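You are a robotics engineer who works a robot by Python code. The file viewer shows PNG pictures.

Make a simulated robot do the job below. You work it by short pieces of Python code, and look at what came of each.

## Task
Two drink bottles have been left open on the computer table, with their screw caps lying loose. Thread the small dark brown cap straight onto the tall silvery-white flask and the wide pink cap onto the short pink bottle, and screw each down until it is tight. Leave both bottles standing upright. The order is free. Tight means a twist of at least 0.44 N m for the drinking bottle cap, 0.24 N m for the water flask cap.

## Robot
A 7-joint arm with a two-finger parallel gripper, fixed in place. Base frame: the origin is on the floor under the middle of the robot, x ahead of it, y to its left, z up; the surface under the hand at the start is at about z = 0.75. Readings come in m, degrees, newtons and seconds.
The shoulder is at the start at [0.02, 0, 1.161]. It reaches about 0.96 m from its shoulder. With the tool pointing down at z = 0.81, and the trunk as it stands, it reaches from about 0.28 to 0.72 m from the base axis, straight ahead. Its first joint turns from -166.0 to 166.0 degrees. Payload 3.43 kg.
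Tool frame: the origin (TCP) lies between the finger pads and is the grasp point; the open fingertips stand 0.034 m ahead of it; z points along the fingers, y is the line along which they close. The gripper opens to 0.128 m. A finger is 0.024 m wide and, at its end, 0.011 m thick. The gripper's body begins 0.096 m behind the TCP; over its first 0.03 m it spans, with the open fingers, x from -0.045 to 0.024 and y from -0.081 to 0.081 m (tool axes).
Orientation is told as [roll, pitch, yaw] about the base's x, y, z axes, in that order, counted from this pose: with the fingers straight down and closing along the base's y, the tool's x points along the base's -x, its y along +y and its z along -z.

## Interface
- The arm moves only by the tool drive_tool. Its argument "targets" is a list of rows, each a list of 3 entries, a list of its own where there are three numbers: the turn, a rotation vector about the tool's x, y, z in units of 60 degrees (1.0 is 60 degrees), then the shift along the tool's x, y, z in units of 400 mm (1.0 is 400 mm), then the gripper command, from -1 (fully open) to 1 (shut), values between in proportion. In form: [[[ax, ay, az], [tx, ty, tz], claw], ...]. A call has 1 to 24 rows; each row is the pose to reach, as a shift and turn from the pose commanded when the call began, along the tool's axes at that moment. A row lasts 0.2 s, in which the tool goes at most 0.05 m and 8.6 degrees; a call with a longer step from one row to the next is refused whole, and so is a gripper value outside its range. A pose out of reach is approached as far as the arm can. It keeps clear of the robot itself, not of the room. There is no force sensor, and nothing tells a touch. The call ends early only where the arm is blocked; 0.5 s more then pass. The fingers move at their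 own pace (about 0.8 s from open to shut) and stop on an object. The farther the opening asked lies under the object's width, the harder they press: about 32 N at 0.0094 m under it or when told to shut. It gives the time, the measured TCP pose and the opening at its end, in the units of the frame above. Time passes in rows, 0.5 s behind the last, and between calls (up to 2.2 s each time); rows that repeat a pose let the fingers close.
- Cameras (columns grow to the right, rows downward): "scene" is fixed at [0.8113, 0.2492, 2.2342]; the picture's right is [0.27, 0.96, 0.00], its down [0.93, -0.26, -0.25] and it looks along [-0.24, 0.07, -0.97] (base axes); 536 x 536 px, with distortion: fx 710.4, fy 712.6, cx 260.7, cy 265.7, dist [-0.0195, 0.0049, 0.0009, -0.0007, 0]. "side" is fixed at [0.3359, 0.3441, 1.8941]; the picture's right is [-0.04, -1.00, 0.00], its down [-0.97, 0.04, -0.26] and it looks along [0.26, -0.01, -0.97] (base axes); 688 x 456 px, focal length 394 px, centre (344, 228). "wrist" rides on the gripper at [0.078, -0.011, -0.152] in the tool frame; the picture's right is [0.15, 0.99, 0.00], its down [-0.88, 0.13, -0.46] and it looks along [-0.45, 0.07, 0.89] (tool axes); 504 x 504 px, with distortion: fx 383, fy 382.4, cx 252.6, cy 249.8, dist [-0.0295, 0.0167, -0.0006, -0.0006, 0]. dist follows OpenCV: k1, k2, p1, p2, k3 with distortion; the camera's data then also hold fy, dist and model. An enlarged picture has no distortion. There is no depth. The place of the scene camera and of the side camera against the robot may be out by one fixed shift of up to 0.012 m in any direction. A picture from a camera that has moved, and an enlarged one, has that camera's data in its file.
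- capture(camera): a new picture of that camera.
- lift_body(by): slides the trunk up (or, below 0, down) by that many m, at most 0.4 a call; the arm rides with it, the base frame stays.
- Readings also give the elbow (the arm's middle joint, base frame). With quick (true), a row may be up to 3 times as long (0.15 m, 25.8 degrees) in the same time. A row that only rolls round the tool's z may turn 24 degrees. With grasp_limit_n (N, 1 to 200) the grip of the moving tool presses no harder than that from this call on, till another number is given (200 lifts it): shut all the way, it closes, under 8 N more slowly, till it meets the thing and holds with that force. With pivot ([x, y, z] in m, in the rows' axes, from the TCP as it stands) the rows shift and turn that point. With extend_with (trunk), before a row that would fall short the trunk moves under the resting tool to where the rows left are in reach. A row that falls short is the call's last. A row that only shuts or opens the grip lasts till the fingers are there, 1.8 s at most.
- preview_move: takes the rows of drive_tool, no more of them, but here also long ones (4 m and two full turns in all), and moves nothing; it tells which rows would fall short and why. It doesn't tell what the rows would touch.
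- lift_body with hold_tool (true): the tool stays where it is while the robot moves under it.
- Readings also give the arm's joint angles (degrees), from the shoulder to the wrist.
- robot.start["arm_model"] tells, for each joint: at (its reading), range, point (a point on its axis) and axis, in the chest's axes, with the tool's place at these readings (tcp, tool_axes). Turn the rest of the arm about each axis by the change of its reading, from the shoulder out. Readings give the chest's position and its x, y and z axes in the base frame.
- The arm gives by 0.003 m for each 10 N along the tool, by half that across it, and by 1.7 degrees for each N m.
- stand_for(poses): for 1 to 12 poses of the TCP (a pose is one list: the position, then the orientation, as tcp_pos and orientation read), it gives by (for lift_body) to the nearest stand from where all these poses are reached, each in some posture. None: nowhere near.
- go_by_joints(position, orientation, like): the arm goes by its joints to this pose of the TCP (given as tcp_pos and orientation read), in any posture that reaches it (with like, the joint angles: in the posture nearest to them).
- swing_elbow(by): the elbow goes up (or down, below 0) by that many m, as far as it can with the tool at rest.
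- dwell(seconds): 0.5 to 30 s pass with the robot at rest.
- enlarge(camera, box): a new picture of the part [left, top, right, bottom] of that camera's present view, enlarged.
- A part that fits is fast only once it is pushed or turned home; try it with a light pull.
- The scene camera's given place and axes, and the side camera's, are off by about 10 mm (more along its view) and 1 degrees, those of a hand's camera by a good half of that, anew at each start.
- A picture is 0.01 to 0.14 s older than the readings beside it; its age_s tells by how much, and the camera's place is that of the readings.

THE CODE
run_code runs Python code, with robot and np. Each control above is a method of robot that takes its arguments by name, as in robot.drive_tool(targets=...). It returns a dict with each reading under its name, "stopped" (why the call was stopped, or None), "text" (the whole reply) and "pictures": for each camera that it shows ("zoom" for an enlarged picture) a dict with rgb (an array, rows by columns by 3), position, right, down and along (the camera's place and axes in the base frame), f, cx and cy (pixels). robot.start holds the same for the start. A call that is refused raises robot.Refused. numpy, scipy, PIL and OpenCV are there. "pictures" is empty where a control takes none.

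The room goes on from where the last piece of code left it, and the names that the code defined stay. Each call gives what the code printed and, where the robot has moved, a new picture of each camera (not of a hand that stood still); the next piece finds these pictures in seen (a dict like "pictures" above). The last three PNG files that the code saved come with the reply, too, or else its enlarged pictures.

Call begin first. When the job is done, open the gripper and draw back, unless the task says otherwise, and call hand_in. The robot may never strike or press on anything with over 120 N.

Request:
begin()

```text
The code runs in /workdir/runs/start0.
time: 0.0
tcp_pos: [0.1895, 0.3785, 1.1971]
orientation: [0.0, 0.1, -0.1]
opening: 0.1281
joint angles: [-63.0, 5.4, 3.0, 101.6, -0.2, 73.0, 66.2]
elbow: [0.0515, 0.0642, 1.5148]
trunk travel left (down, up): [-0.225, 0.099]
chest position: [-0.0007, 0.0005, 1.1619]
chest axes: [[1.0, -0.0002, 0.0], [0.0002, 1.0, 0.0], [0.0, 0.0, 1.0]]
at 0 s; pictures: scene, wrist, side
```

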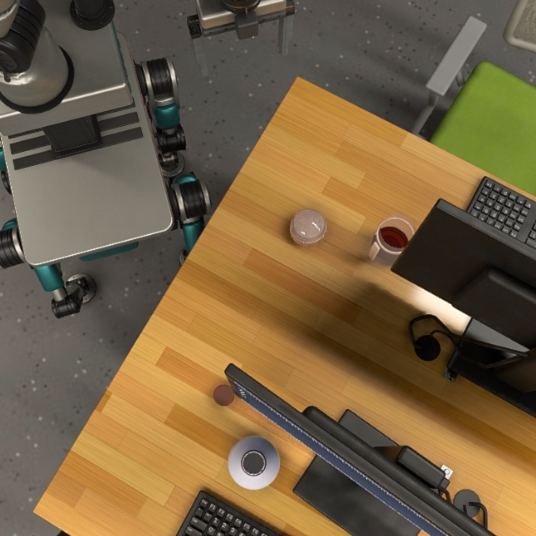

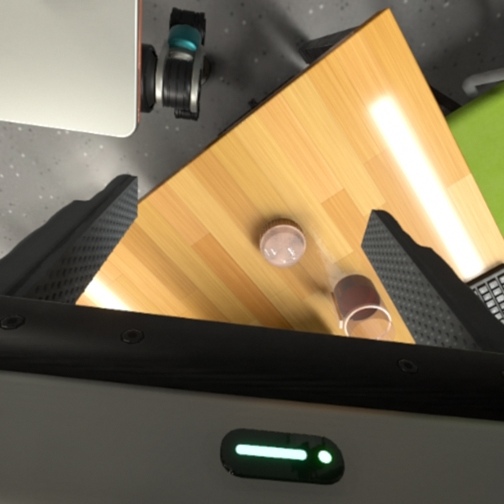

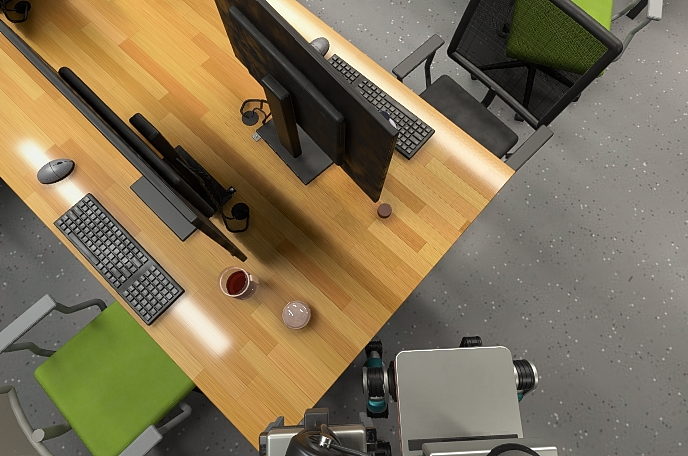

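```python
import json
from PIL import Image
s=robot.start
for k,v in s.items():
    if k!='pictures': print(k,v)
for k,p in s['pictures'].items():
    print(k,{a:b for a,b in p.items() if a!='rgb'})
a=robot.enlarge(camera='scene',box=[270,180,430,290])
print({a:b for a,b in a['pictures']['zoom'].items() if a!='rgb'})
b=robot.enlarge(camera='scene',box=[190,360,330,500])
c=robot.enlarge(camera='side',box=[200,250,330,350])
```

```text
stopped None
text time: 0.0
tcp_pos: [0.1895, 0.3785, 1.1971]
orientation: [0.0, 0.1, -0.1]
opening: 0.1281
joint angles: [-63.0, 5.4, 3.0, 101.6, -0.2, 73.0, 66.2]
elbow: [0.0515, 0.0642, 1.5148]
trunk travel left (down, up): [-0.225, 0.099]
chest position: [-0.0007, 0.0005, 1.1619]
chest axes: [[1.0, -0.0002, 0.0], [0.0002, 1.0, 0.0], [0.0, 0.0, 1.0]]
time 0.0
tcp_pos [0.1895, 0.3785, 1.1971]
orientation [0.0, 0.1, -0.1]
opening 0.1281
joint angles [-63.0, 5.4, 3.0, 101.6, -0.2, 73.0, 66.2]
elbow [0.0515, 0.0642, 1.5148]
trunk travel left (down, up) [-0.225, 0.099]
chest position [-0.0007, 0.0005, 1.1619]
chest axes [[1.0, -0.0002, 0.0], [0.0002, 1.0, 0.0], [0.0, 0.0, 1.0]]
arm_model {'at': [-63.05, 5.4, 3.03, 101.6, -0.22, 73.03, 66.21], 'range': [[-164.0, 164.0], [-84.0, 118.0], [-147.0, 147.0], [2.0, 147.0], [-164.0, 164.0], [-115.0, 115.0], [-172.0, 172.0]], 'point': [[0.02, 0.0, -0.15], [0.02, 0.0, 0.0], [0.0246, 0.0091, 0.1075], [0.0499, 0.063, 0.355], [0.0976, 0.1705, 0.3567], [0.1896, 0.3786, 0.2871], [0.1895, 0.3787, 0.2171]], 'axis': [[0.0, 0.0, -1.0], [-0.8914, 0.4533, 0.0], [0.0427, 0.0839, 0.9956], [-0.914, 0.4057, 0.005], [0.3867, 0.8747, -0.2923], [-0.9145, 0.4047, 0.0013], [-0.0013, 0.0001, -1.0]], 'slides': [False, False, False, False, False, False, False], 'tcp': [0.1893, 0.3787, 0.0361], 'tool_axes': [[-1.0, 0.0014, 0.0013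], [0.0014, 1.0, 0.0001], [-0.0013, 0.0001, -1.0]]}
scene {'position': array([0.8113, 0.2492, 2.2342]), 'right': array([0.2729, 0.962 , 0.    ]), 'down': array([ 0.9304, -0.264 , -0.2542]), 'along': array([-0.2446,  0.0694, -0.9671]), 'f': 710.4, 'cx': 260.7, 'cy': 265.7, 'fy': 712.6, 'dist': array([-0.0195,  0.0049,  0.0009, -0.0007,  0.    ]), 'model': 'radial', 'age_s': 0.086}
wrist {'position': array([0.1115, 0.3678, 1.3498]), 'right': array([-1.445e-01,  9.896e-01, -3.000e-04]), 'down': array([0.8815, 0.1288, 0.4544]), 'along': array([ 0.4497,  0.0654, -0.8908]), 'f': 383.0, 'cx': 252.6, 'cy': 249.8, 'fy': 382.4, 'dist': array([-0.0295,  0.0167, -0.0006, -0.0006,  0.    ]), 'model': 'radial', 'age_s': 0.046}
side {'position': array([0.3359, 0.3441, 1.8941]), 'right': array([-0.0399, -0.9992,  0.    ]), 'down': array([-0.9655,  0.0385, -0.2576]), 'along': array([ 0.2574, -0.0103, -0.9663]), 'f': 394.1, 'cx': 344.0, 'cy': 228.0, 'age_s': 0.08}
{'position': array([0.8113, 0.2492, 2.2342]), 'right': array([0.2729, 0.962 , 0.    ]), 'down': array([ 0.9304, -0.264 , -0.2542]), 'along': array([-0.2446,  0.0694, -0.9671]), 'f': 2374.5, 'cx': -31.2, 'cy': 370.6, 'age_s': 0.086}
at 0 s; pictures: 002_zoom.png, 003_zoom.png, 004_zoom.png
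```

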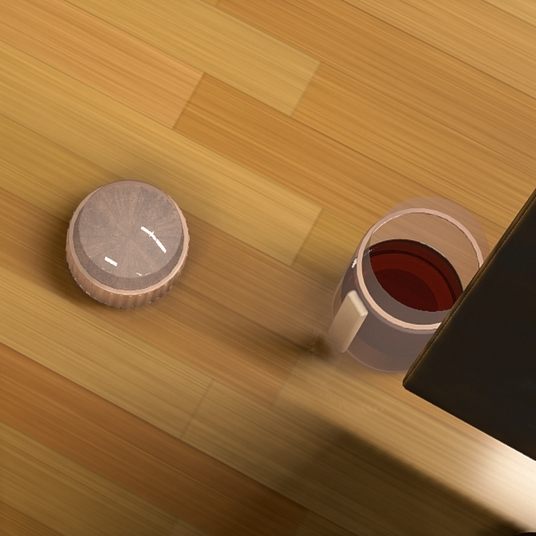

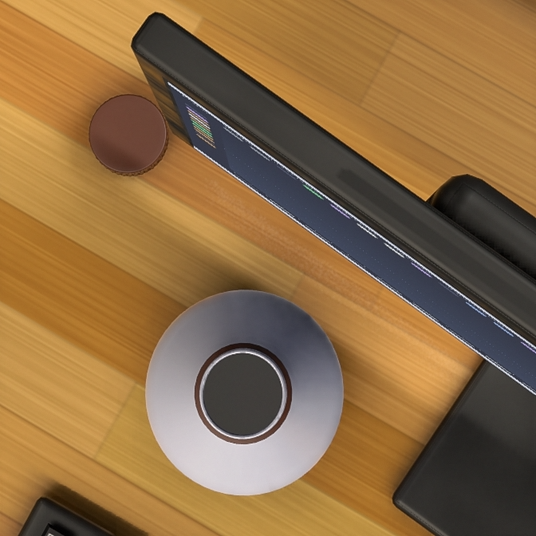

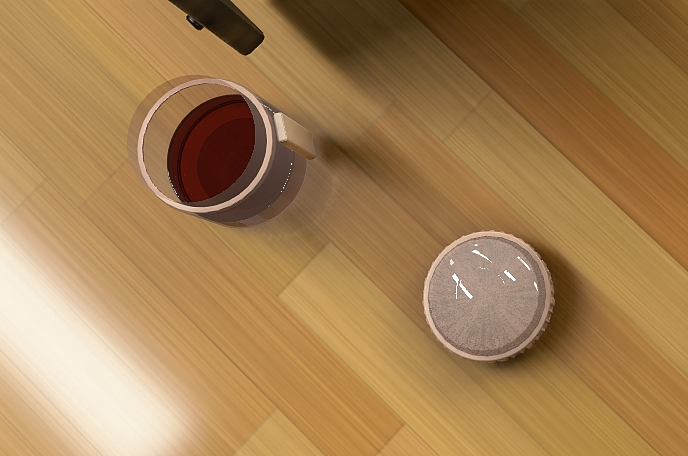

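```python
import cv2
from scipy.spatial.transform import Rotation as Rot
np.set_printoptions(precision=4,suppress=True)
def ray(p,u,v):
    fy=p.get('fy',p['f'])
    if 'dist' in p and p['dist'] is not None:
        K=np.array([[p['f'],0,p['cx']],[0,fy,p['cy']],[0,0,1.]])
        x,y=cv2.undistortPoints(np.array([[[u,v]]],float),K,np.array(p['dist'],float))[0,0]
    else: x,y=(u-p['cx'])/p['f'],(v-p['cy'])/fy
    d=x*np.array(p['right'])+y*np.array(p['down'])+np.array(p['along'])
    return np.array(p['position'],float),d/np.linalg.norm(d)
def atz(p,u,v,z):
    o,d=ray(p,u,v); return o+d*(z-o[2])/d[2]
def tri(*obs):
    A=np.zeros((3,3));b=np.zeros(3);rs=[]
    for p,u,v in obs:
        o,d=ray(p,u,v);M=np.eye(3)-np.outer(d,d);A+=M;b+=M@o;rs.append((o,M))
    X=np.linalg.solve(A,b)
    return X,[round(float(np.linalg.norm(M@(X-o))),4) for o,M in rs]
def proj(p,X):
    X=np.atleast_2d(X)-np.array(p['position'])
    c=np.stack([X@np.array(p['right']),X@np.array(p['down']),X@np.array(p['along'])],1)
    x,y=c[:,0]/c[:,2],c[:,1]/c[:,2]
    if 'dist' in p and p['dist'] is not None:
        k1,k2,p1,p2,k3=p['dist'];r2=x*x+y*y;f=1+k1*r2+k2*r2**2+k3*r2**3
        x,y=x*f+2*p1*x*y+p2*(r2+2*x*x),y*f+p1*(r2+2*y*y)+2*p2*x*y
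    return np.stack([p['f']*x+p['cx'],p.get('fy',p['f'])*y+p['cy']],1)
S0=s['pictures']['scene'];D0=s['pictures']['side'];W0=s['pictures']['wrist']
za=a['pictures']['zoom'];zb=b['pictures']['zoom'];zc=c['pictures']['zoom']
print('pinkcap',tri((za,127,236),(zc,487,296),(W0,282,245)))
print('pinkcap',tri((za,127,236),(zc,487,296)))
print('pink mouth',tri((za,420,268),(zc,206,145),(W0,366,323)))
print('pink mouth',tri((za,420,268),(zc,206,145)))
print('brown',tri((zb,128,133),(D0,384,210)))
print('corner',tri((S0,299,77),(W0,389,9)))
print('corner2',tri((S0,34,512),(D0,514,171)))
print('mon2 top corner',tri((S0,228,367),(D0,397,129)))
print('mon1 top corner',tri((S0,440,199),(D0,244,258)), tri((S0,391,270),(D0,244,258)))
print('flask',[atz(zb,243,393,z) for z in (.75,.85,.95,1.0)])
for nm,cam,box in [('a','side',[320,90,450,240]),('b','scene',[350,170,536,400])]:
    robot.enlarge(camera=cam,box=box)
robot.enlarge(camera='wrist',box=[240,190,420,370])
```

```text
pinkcap (array([0.3867, 0.4691, 0.7772]), [0.0073, 0.0057, 0.0119])
pinkcap (array([0.389 , 0.4729, 0.7934]), [0.0008, 0.0008])
pink mouth (array([0.4769, 0.6247, 0.8425]), [0.0089, 0.0054, 0.0129])
pink mouth (array([0.4769, 0.6261, 0.8614]), [0.0015, 0.0015])
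brown (array([0.6822, 0.2098, 0.7816]), [0.002, 0.002])
corner (array([0.025 , 0.5548, 0.7429]), [0.0118, 0.0118])
corner2 (array([ 0.7997, -0.2079,  0.7568]), [0.0048, 0.0048])
mon2 top corner (array([0.6886, 0.2356, 1.2517]), [0.0015, 0.0015])
mon1 top corner (array([0.4988, 0.5861, 1.1387]), [0.0531, 0.0531]) (array([0.5412, 0.6017, 0.85  ]), [0.003, 0.003])
flask [array([0.826 , 0.2301, 0.75  ]), array([0.825 , 0.2314, 0.85  ]), array([0.824 , 0.2327, 0.95  ]), array([0.8235, 0.2333, 1.    ])]
at 0 s; pictures: 005_zoom.png, 006_zoom.png, 007_zoom.png
```

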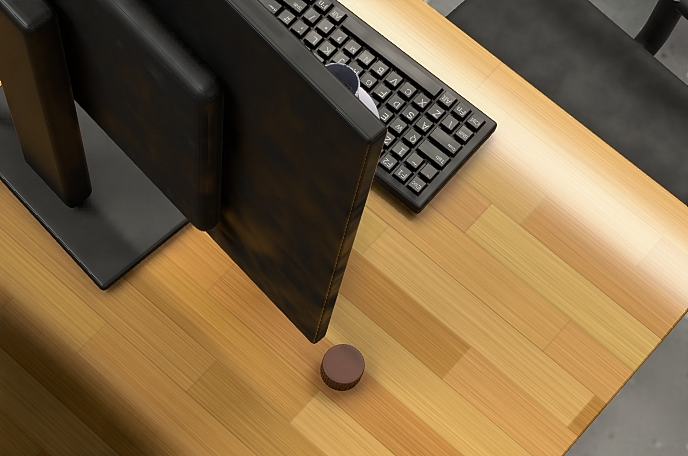

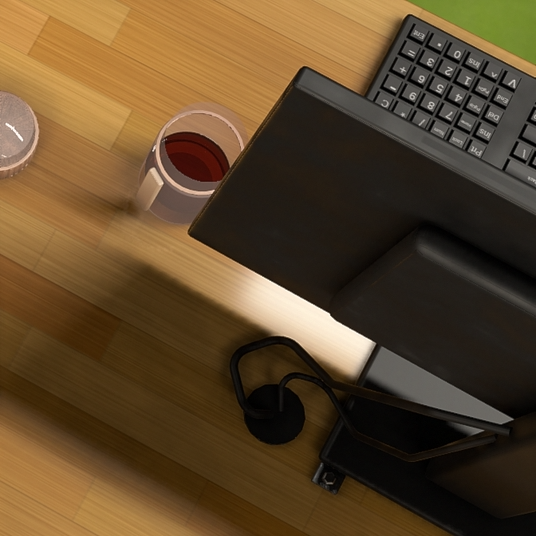

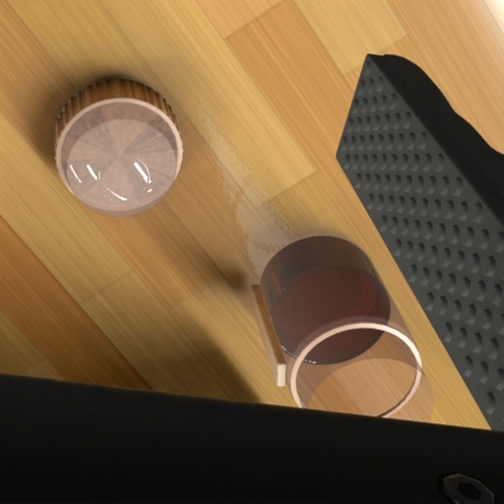

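```python
from scipy.spatial.transform import Slerp
R0=np.diag([-1.,1,-1])
def Rof(o): return Rot.from_euler('xyz',o,degrees=True).as_matrix()@R0
def Oof(R): return Rot.from_matrix(R@R0).as_euler('xyz',degrees=True)
def Rz(a): return Rot.from_euler('z',a,degrees=True).as_matrix()
def Ry(a): return Rot.from_euler('y',a,degrees=True).as_matrix()
def Rt(az,tilt,roll=0):  # tool leaning so that fingers point toward azimuth az, tilt from straight down
    return Rz(az)@Ry(-tilt)@R0@Rz(roll)
AM=s['arm_model']
def fk(q,chest):
    T=np.eye(4);pts=[]
    for i in range(7):
        p=np.array(AM['point'][i]);ax=np.array(AM['axis'][i]);ax=ax/np.linalg.norm(ax)
        pts.append(T[:3,:3]@p+T[:3,3]+chest)
        R=Rot.from_rotvec(ax*np.radians(q[i]-AM['at'][i])).as_matrix()
        M=np.eye(4);M[:3,:3]=R;M[:3,3]=p-R@p;T=T@M
    return T[:3,:3]@np.array(AM['tcp'])+T[:3,3]+chest,T[:3,:3]@np.array(AM['tool_axes']).T,np.array(pts)
class St: pass
st=St();st.p=np.array(s['tcp_pos']);st.R=Rof(s['orientation']);st.g=-1.;st.last=s;st.log=[]
def report(r,tag=''):
    st.last=r
    p=np.array(r['tcp_pos']);R=Rof(r['orientation'])
    e=Rot.from_matrix(R@st.R.T).as_rotvec(degrees=True)
    print(tag,'t',r['time'],'p',r['tcp_pos'],'o',r['orientation'],'open',r['opening'],'| dp(mm)',np.round((p-st.p)*1e3,1),'dR',np.round(e,2),'| q',r['joint angles'],'elb',r['elbow'],'ch',r['chest position'][2],'STOP:'+str(r['stopped']) if r['stopped'] else '')
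def torows(poses):
    return [[(Rot.from_matrix(st.R.T@R).as_rotvec(degrees=True)/60).tolist(),(st.R.T@(p-st.p)/0.4).tolist(),float(g)] for p,R,g in poses]
def interp(p0,R0_,p1,R1,g,ds,da):
    ang=np.degrees(Rot.from_matrix(R0_.T@R1).magnitude())
    n=max(1,int(np.ceil(max(np.linalg.norm(p1-p0)/ds,ang/da)-1e-9)))
    sl=Slerp([0,1],Rot.from_matrix([R0_,R1]))
    return [(p0+(p1-p0)*k/n,sl(k/n).as_matrix(),g) for k in range(1,n+1)]
def run(poses,tag='',quiet=False,**kw):
    for i in range(0,len(poses),24):
        ch=poses[i:i+24]
        r=robot.drive_tool(targets=torows(ch),**kw)
        st.p,st.R,st.g=ch[-1][0].copy(),ch[-1][1].copy(),ch[-1][2];st.last=r
        if r['stopped']:
            report(r,tag);print(r['text']);st.p=np.array(r['tcp_pos']);st.R=Rof(r['orientation'])
            raise RuntimeError('stopped')
    if not quiet: report(r,tag)
    return r
def move(p=None,R=None,g=None,ds=0.03,da=6,tag='',hold=0,**kw):
    p=st.p if p is None else np.array(p,float);R=st.R if R is None else R;g=st.g if g is None else g
    ps=interp(st.p,st.R,p,R,g,ds,da);ps+=[ps[-1]]*hold
    return run(ps,tag,**kw)
def prev(p,R,ds=0.1,da=20):
    ps=interp(st.p,st.R,np.array(p,float),R,st.g,ds,da)
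    r=robot.preview_move(targets=torows(ps));print(r['text']);return r
def gcmd(w): return float(np.clip(1-2*w/0.128,-1,1))
U=np.array([0.702,0.713,0]);Wd=np.array([0.713,-0.702,0])
print(fk(s['joint angles'],np.array(s['chest position'])))
zs=robot.enlarge(camera='side',box=[320,90,450,240])['pictures']['zoom']
print('flask mouth',tri((zb,243,393),(zs,340,78)))
prev([0.30,0.42,1.10],Rt(45,25))
r=move([0.30,0.42,1.10],Rt(45,25))
print(r['text'],r['pictures'].keys())
```

```text
(array([0.1891, 0.3791, 1.198 ]), array([[-1.    ,  0.0027, -0.0013],
       [ 0.0027,  1.    ,  0.0007],
       [ 0.0014,  0.0007, -1.    ]]), array([[0.0193, 0.0005, 1.0119],
       [0.0193, 0.0005, 1.1619],
       [0.0239, 0.0096, 1.2694],
       [0.0493, 0.0635, 1.5169],
       [0.0971, 0.1709, 1.5186],
       [0.1894, 0.3789, 1.449 ],
       [0.1893, 0.379 , 1.379 ]]))
flask mouth (array([0.8226, 0.2331, 1.0725]), [0.0012, 0.0012])
every row is in reach
 t 2.5 p [0.3, 0.42, 1.1003] o [0.1, -24.8, 45.0] open 0.1281 | dp(mm) [0.  0.  0.3] dR [-0.08  0.21  0.04] | q [-56.0, 10.4, 3.6, 116.3, -13.5, 29.8, 24.8] elb [0.0736, 0.0874, 1.5083] ch 1.1619 
time: 2.5
tcp_pos: [0.3, 0.42, 1.1003]
orientation: [0.1, -24.8, 45.0]
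opening: 0.1281
joint angles: [-56.0, 10.4, 3.6, 116.3, -13.5, 29.8, 24.8]
elbow: [0.0736, 0.0874, 1.5083]
joints allow a turn about the tool's z of: [150.0, -240.0]
trunk travel left (down, up): [-0.225, 0.099]
chest position: [-0.0007, 0.0005, 1.1619]
chest axes: [[1.0, 0.0, 0.0], [0.0, 1.0, 0.0], [0.0, 0.0, 1.0]] dict_keys([])
at 2 s; pictures: scene, wrist, side, 008_zoom.png
```

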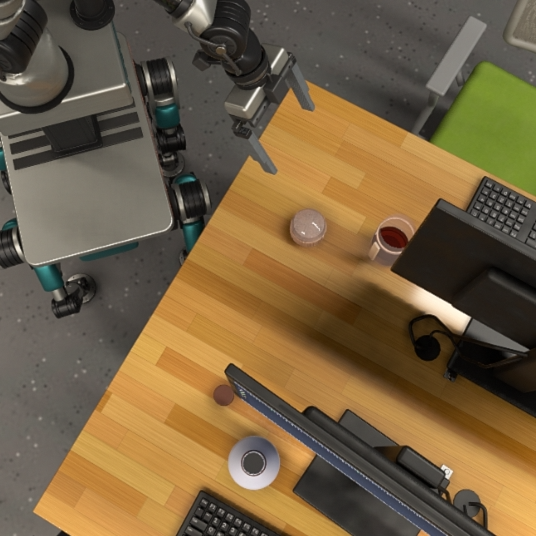

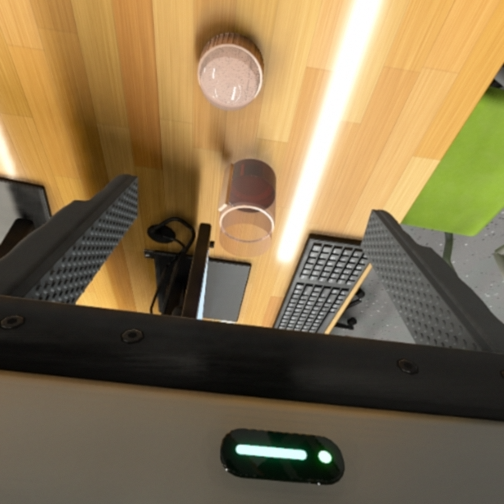

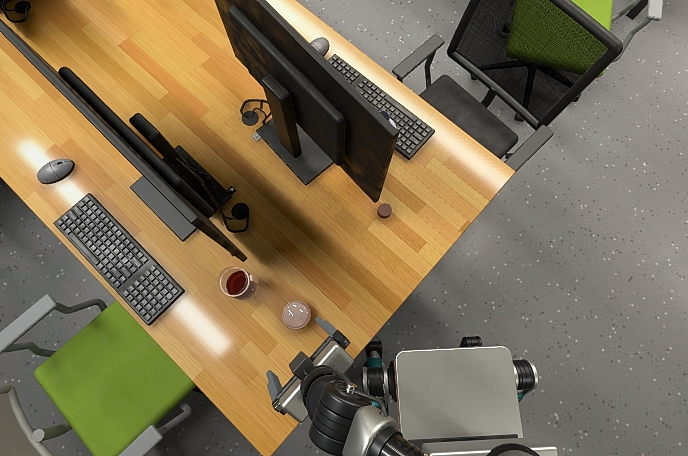

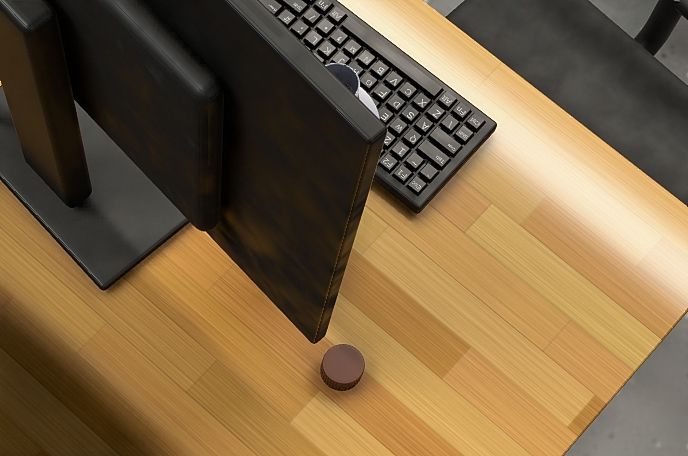

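```python
views=[]
def snap(box=None,save=None):
    r=robot.capture(camera='wrist') if box is None else robot.enlarge(camera='wrist',box=box)
    p=dict(r['pictures']['wrist' if box is None else 'zoom'])
    l=st.last
    p['tp']=np.array(l['tcp_pos']);p['tR']=Rof(l['orientation'])
    views.append(p)
    if save: Image.fromarray(p['rgb']).save(save)
    return p
v0=snap()
move([0.27,0.43,0.98],Rt(45,30));v1=snap(save='v1.png')
move([0.29,0.46,0.90],Rt(42,45));v2=snap(save='v2.png')
v2z=snap([140,40,380,280],save='v2z.png')
print({k:v for k,v in v2.items() if k!='rgb'})
```

```text
t 4.0 p [0.2703, 0.4298, 0.9794] o [0.3, -30.0, 44.7] open 0.1281 | dp(mm) [ 0.3 -0.2 -0.6] dR [ 0.18  0.18 -0.15] | q [-83.8, 23.7, -21.7, 127.4, -36.8, 2.7, 57.6] elb [0.0521, 0.1739, 1.4794] ch 1.1619 
 t 5.6 p [0.2909, 0.461, 0.9014] o [0.2, -45.0, 41.8] open 0.1281 | dp(mm) [0.9 1.  1.4] dR [ 0.11  0.09 -0.06] | q [-106.0, 51.7, -42.9, 127.6, -5.5, -26.5, 50.6] elb [-0.0409, 0.2931, 1.3659] ch 1.1624 
{'position': array([0.1777, 0.3437, 0.9548]), 'right': array([-0.7394,  0.6654, -0.1025]), 'down': array([0.1363, 0.297 , 0.9451]), 'along': array([ 0.6593,  0.6849, -0.3103]), 'f': 383.0, 'cx': 252.6, 'cy': 249.8, 'fy': 382.4, 'dist': array([-0.0295,  0.0167, -0.0006, -0.0006,  0.    ]), 'model': 'radial', 'age_s': 0.036, 'tp': array([0.2909, 0.461 , 0.9014]), 'tR': array([[-0.5271, -0.6684,  0.5248],
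       [-0.4713,  0.7438,  0.4739],
       [-0.7071,  0.0025, -0.7071]])}
at 6 s; pictures: scene, wrist, side, v1.png, v2.png, v2z.png
```

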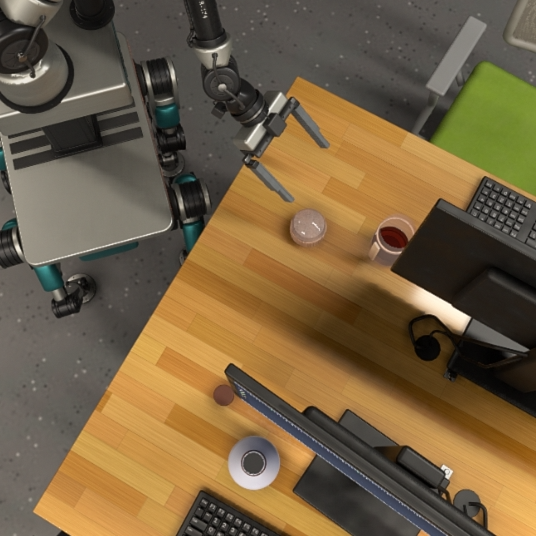

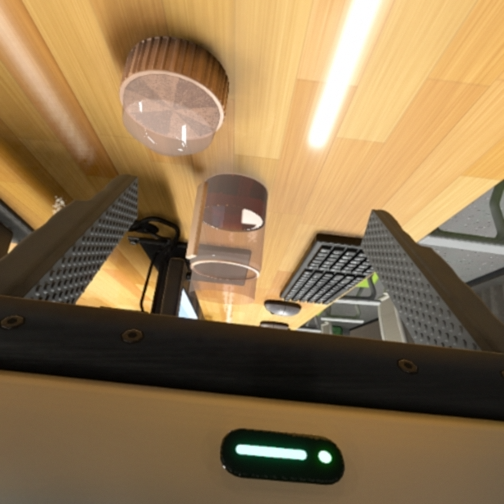

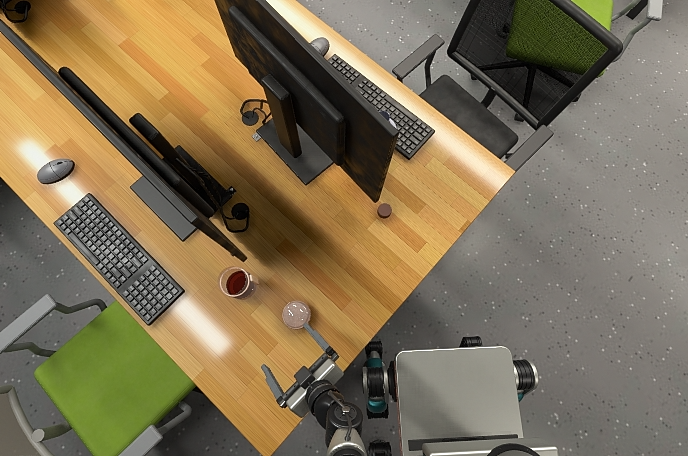

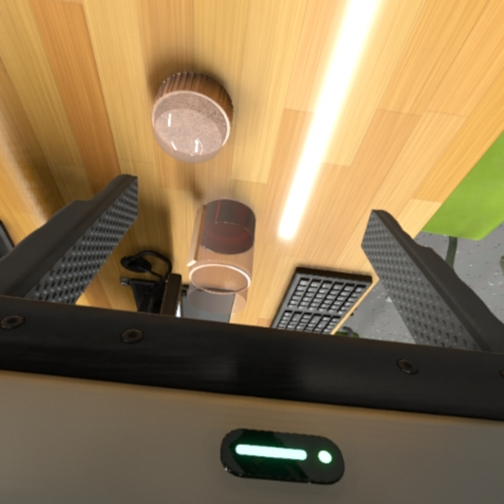

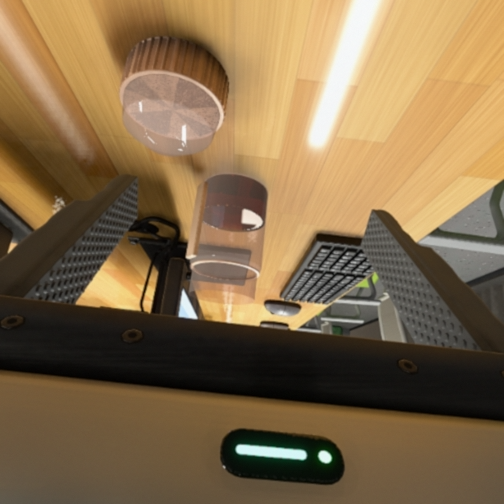

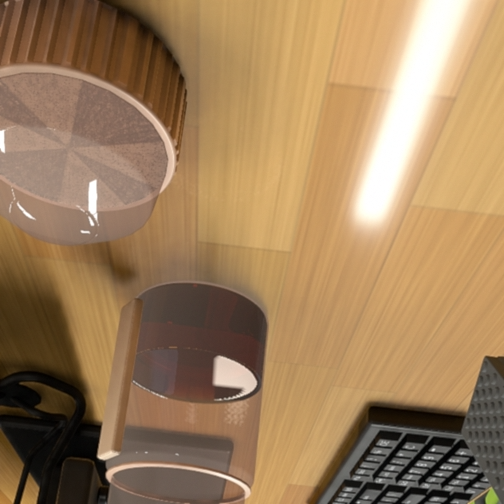

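```python
v2a=snap([160,165,300,305],save='a.png')
v2b=snap([105,25,245,165],save='b.png')
r=robot.enlarge(camera='scene',box=[200,40,350,210]);Image.fromarray(r['pictures']['zoom']['rgb']).save('c.png')
```

```text
at 6 s; pictures: a.png, b.png, c.png
```

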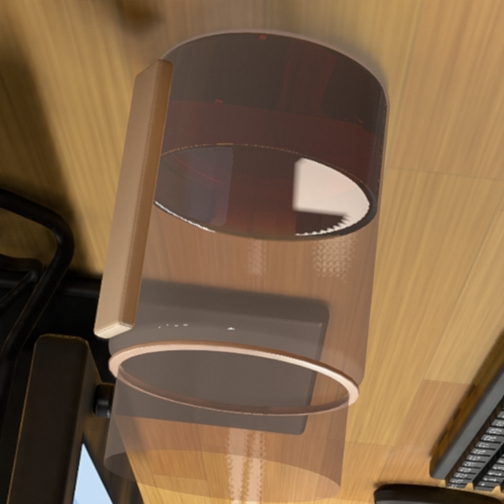

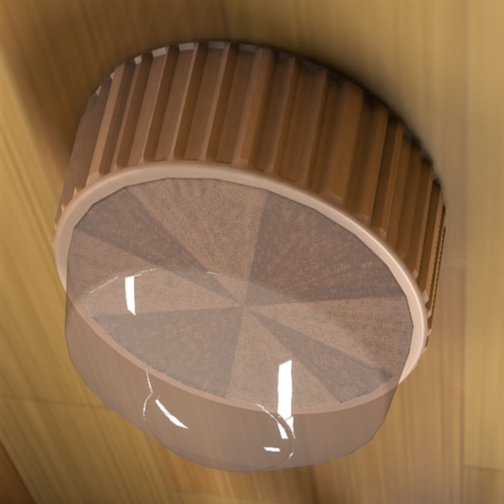

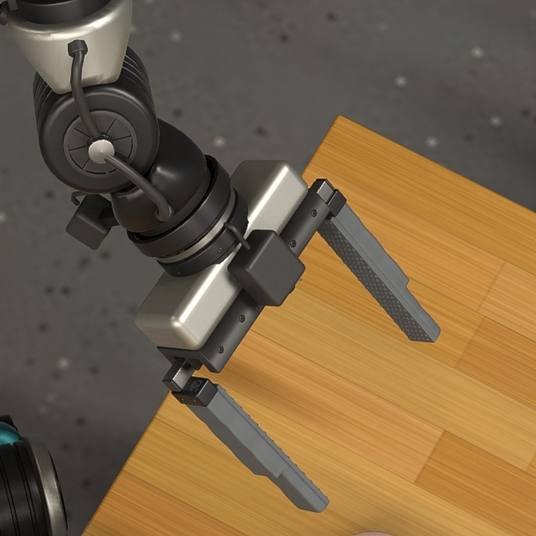

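```python
move([0.33,0.44,1.02],Rt(45,10));v3=snap(save='a.png')
move([0.39,0.44,0.96],Rt(45,0));v4=snap(save='b.png')
move([0.39,0.44,0.96],Rt(110,0));v5=snap()
move([0.39,0.44,0.96],Rt(-20,0));v6=snap()
move([0.40,0.44,0.96],Rt(-80,0));v7=snap(save='c.png')
```

```text
t 7.4 p [0.3287, 0.4415, 1.0209] o [0.1, -10.2, 45.1] open 0.1281 | dp(mm) [-1.3  1.5  0.9] dR [ 0.21 -0.07  0.12] | q [-45.6, 28.5, 13.2, 101.3, -12.5, 41.5, 20.3] elb [0.1567, 0.1519, 1.4615] ch 1.1614 
 t 8.6 p [0.3891, 0.4382, 0.9611] o [0.4, 0.0, 45.0] open 0.1281 | dp(mm) [-0.9 -1.8  1.1] dR [0.28 0.28 0.  ] | q [-41.2, 44.3, 13.1, 83.9, -11.2, 52.9, 12.3] elb [0.2217, 0.1875, 1.3952] ch 1.1614 
 t 11.3 p [0.3887, 0.4406, 0.9597] o [0.1, -0.2, 109.9] open 0.1281 | dp(mm) [-1.3  0.6 -0.3] dR [ 0.15  0.16 -0.1 ] | q [-32.2, 47.1, 27.5, 83.5, -24.0, 55.4, -44.0] elb [0.2532, 0.1648, 1.3808] ch 1.1614 
 t 16.2 p [0.3882, 0.4409, 0.9594] o [0.2, 0.1, -20.0] open 0.1281 | dp(mm) [-1.8  0.9 -0.6] dR [ 0.22  0.03 -0.  ] | q [-51.6, 43.9, -2.5, 83.7, 2.3, 52.3, 68.5] elb [0.1908, 0.2156, 1.3951] ch 1.1614 
 t 18.8 p [0.3993, 0.4399, 0.9598] o [-0.1, 0.1, -80.1] open 0.1281 | dp(mm) [-0.7 -0.1 -0.2] dR [ 0.08  0.12 -0.1 ] | q [-58.7, 45.7, -14.8, 81.8, 13.2, 54.1, 120.6] elb [0.1761, 0.236, 1.3886] ch 1.1617
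at 19 s; pictures: scene, wrist, side, a.png, b.png, c.png
```

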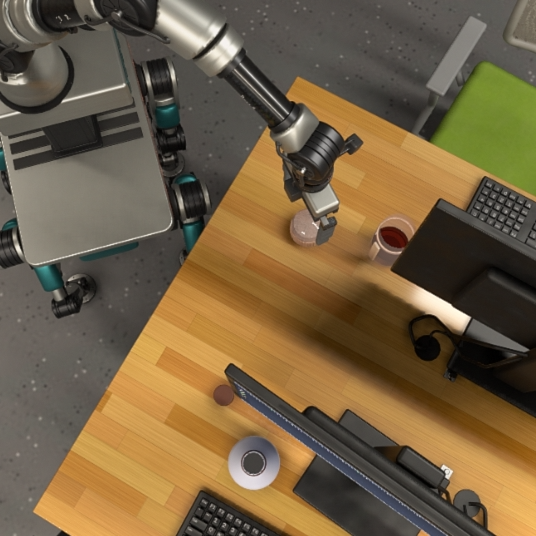

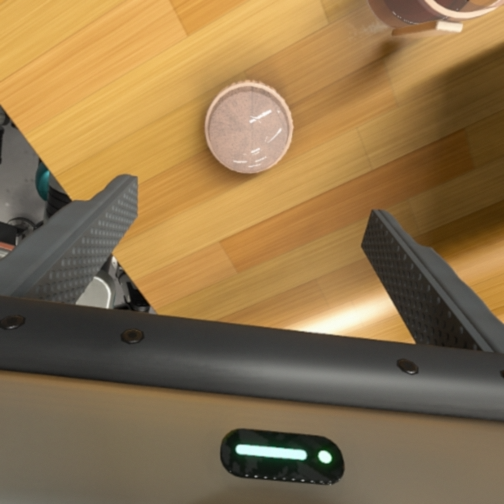

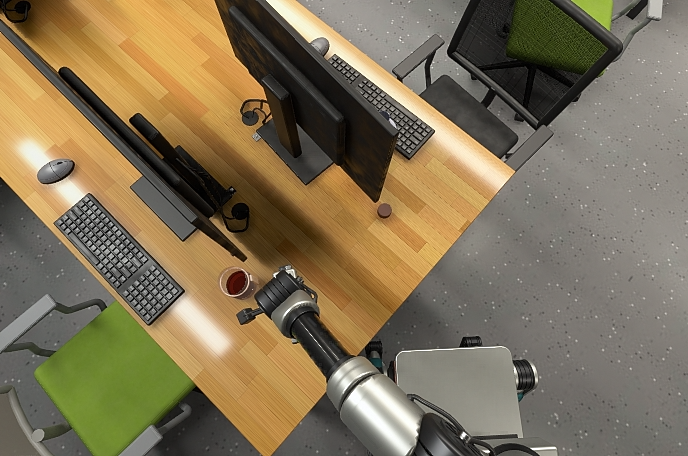

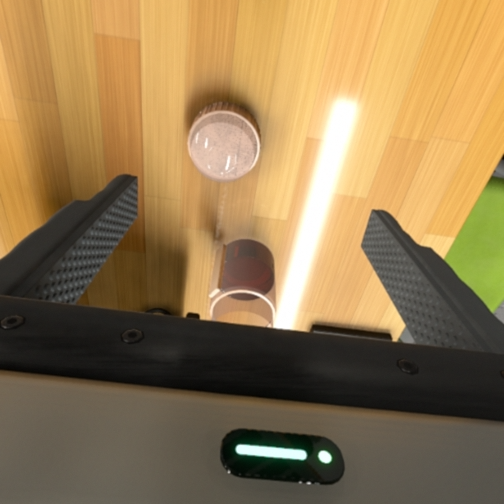

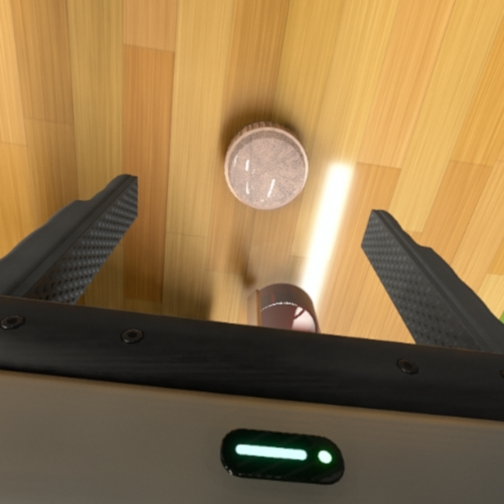

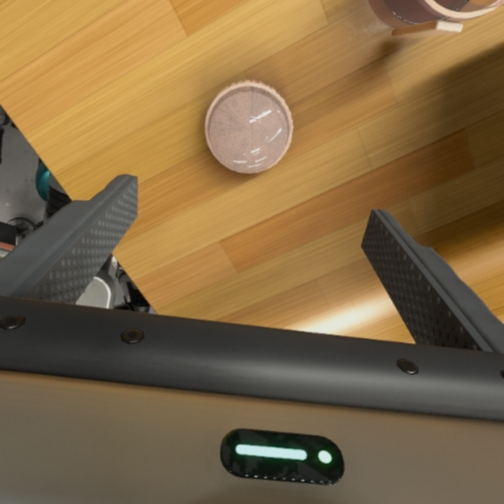

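```python
move([0.45,0.25,1.02],Rt(10,10));v8=snap()
move([0.55,0.08,1.05],Rt(35,25));v9=snap(save='a.png')
move([0.62,0.03,1.05],Rt(45,45));v10=snap(save='b.png')
```

```text
t 22.5 p [0.4505, 0.2481, 1.0202] o [0.3, -10.0, 9.9] open 0.1281 | dp(mm) [ 0.5 -1.9  0.2] dR [ 0.29  0.05 -0.05] | q [-31.0, 23.1, 1.1, 109.6, -6.6, 38.0, 27.0] elb [0.1688, 0.0906, 1.4778] ch 1.1617 
 t 24.6 p [0.5492, 0.0804, 1.0519] o [0.0, -25.1, 35.0] open 0.1281 | dp(mm) [-0.8  0.4  1.9] dR [ 0.06 -0.08  0.  ] | q [14.0, 21.3, 19.8, 111.6, 13.0, 27.2, -42.3] elb [0.1816, -0.0289, 1.4841] ch 1.1617 
 t 26.1 p [0.6197, 0.0314, 1.0511] o [-0.1, -45.0, 45.2] open 0.1281 | dp(mm) [-0.3  1.4  1.1] dR [-0.05 -0.05  0.13] | q [46.2, 39.3, 46.4, 105.3, 28.1, 21.4, -82.8] elb [0.2098, -0.1616, 1.4234] ch 1.1617
at 26 s; pictures: scene, wrist, side, a.png, b.png
```

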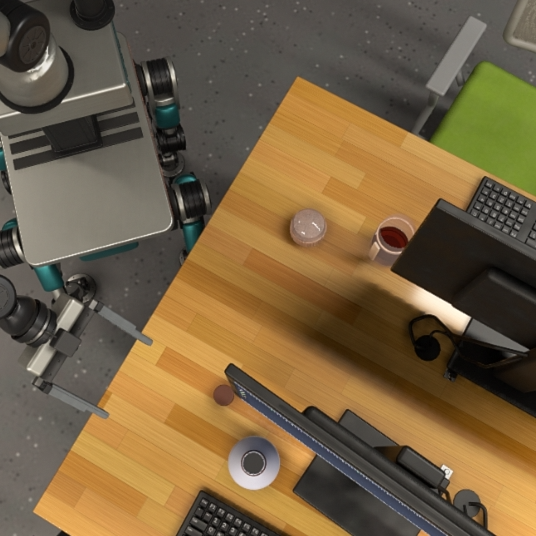

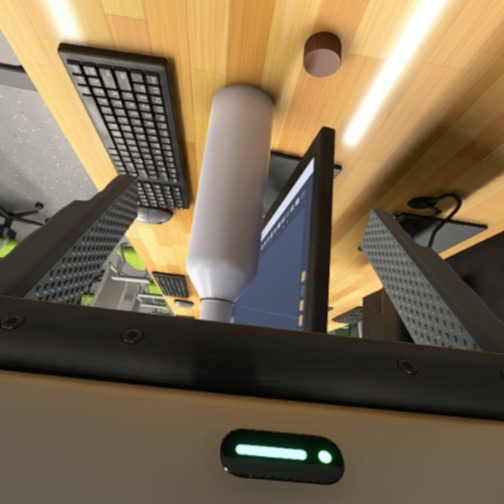

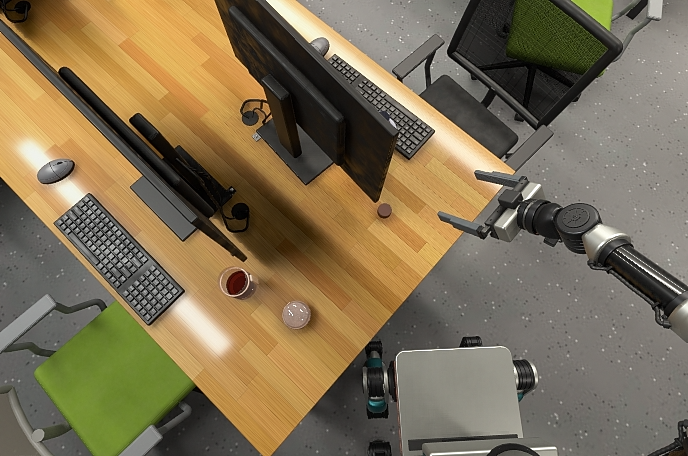

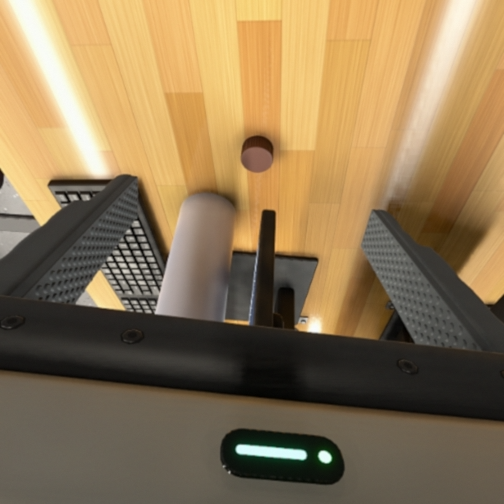

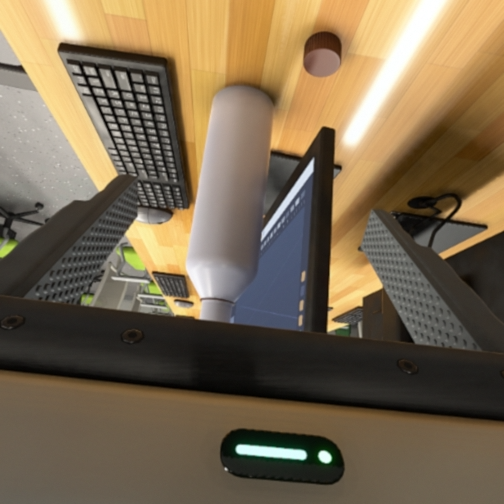

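```python
move([0.62,0.03,1.17],Rt(48,55));v11=snap(save='a.png')
v11z=snap([150,150,310,310],save='b.png')
fulls=[v0,v1,v2,v3,v4,v5,v6,v7,v8,v9,v10,v11]
# nominal hand-eye
Cs=[];ts=[]
for v in fulls:
    Rc=np.stack([v['right'],v['down'],v['along']],1)
    Cs.append(v['tR'].T@Rc);ts.append(v['tR'].T@(v['position']-v['tp']))
print(np.array(ts).mean(0),np.array(ts).std(0));Cn=Rot.from_matrix(Cs).mean().as_matrix();tn=np.array(ts).mean(0);print(Cn,np.array(Cs).std(0))
mask=np.zeros((504,504),np.uint8)
cv2.fillPoly(mask,[np.array([[0,0],[503,0],[503,330],[440,255],[385,200],[362,205],[355,250],[400,335],[85,295],[145,220],[145,168],[110,168],[0,250]])],255)
us=np.arange(0.40,0.95,0.001);ws=np.arange(-0.35,0.70,0.001)
UU,WW=np.meshgrid(us,ws,indexing='ij')
def rect(p,z=0.75,m=None):
    X=UU[...,None]*U+WW[...,None]*Wd+np.array([0,0,z])
    Xf=X.reshape(-1,3)
    uv=proj(p,Xf).reshape(*UU.shape,2).astype(np.float32)
    d=Xf-p['position'];cosang=(d@p['along'])/np.linalg.norm(d,axis=1)
    im=cv2.remap(p['rgb'],uv[...,0],uv[...,1],cv2.INTER_CUBIC)
    mm=np.full(p['rgb'].shape[:2],255,np.uint8) if m is None else m
    ok=(cv2.remap(mm,uv[...,0],uv[...,1],cv2.INTER_NEAREST)>0)&(cosang.reshape(UU.shape)>0.6)
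    im[~ok]=0
    return im,ok
ims=[rect(v,m=mask)[0] for v in [v0,v4,v5,v7,v8,v9]]+[rect(S0)[0],rect(D0)[0]]
Image.fromarray(np.vstack([np.hstack(ims[i:i+2]) for i in (0,2,4,6)])).resize((1400,1466)).save('c.png')
```

```text
t 27.6 p [0.6205, 0.031, 1.1701] o [-0.2, -55.1, 48.1] open 0.1281 | dp(mm) [0.5 1.  0.1] dR [-0.   -0.15 -0.06] | q [58.5, 34.6, 59.2, 102.0, 33.5, 31.5, -85.8] elb [0.1603, -0.1707, 1.4465] ch 1.1617 
[ 0.0771 -0.0108 -0.153 ] [0.0009 0.0007 0.0007]
[[ 0.1468 -0.8803 -0.4512]
 [ 0.9892  0.131   0.0662]
 [ 0.0008 -0.456   0.89  ]] [[0.0009 0.0005 0.001 ]
 [0.0001 0.0009 0.0017]
 [0.0017 0.001  0.0005]]
at 28 s; pictures: scene, wrist, side, a.png, b.png, c.png
```

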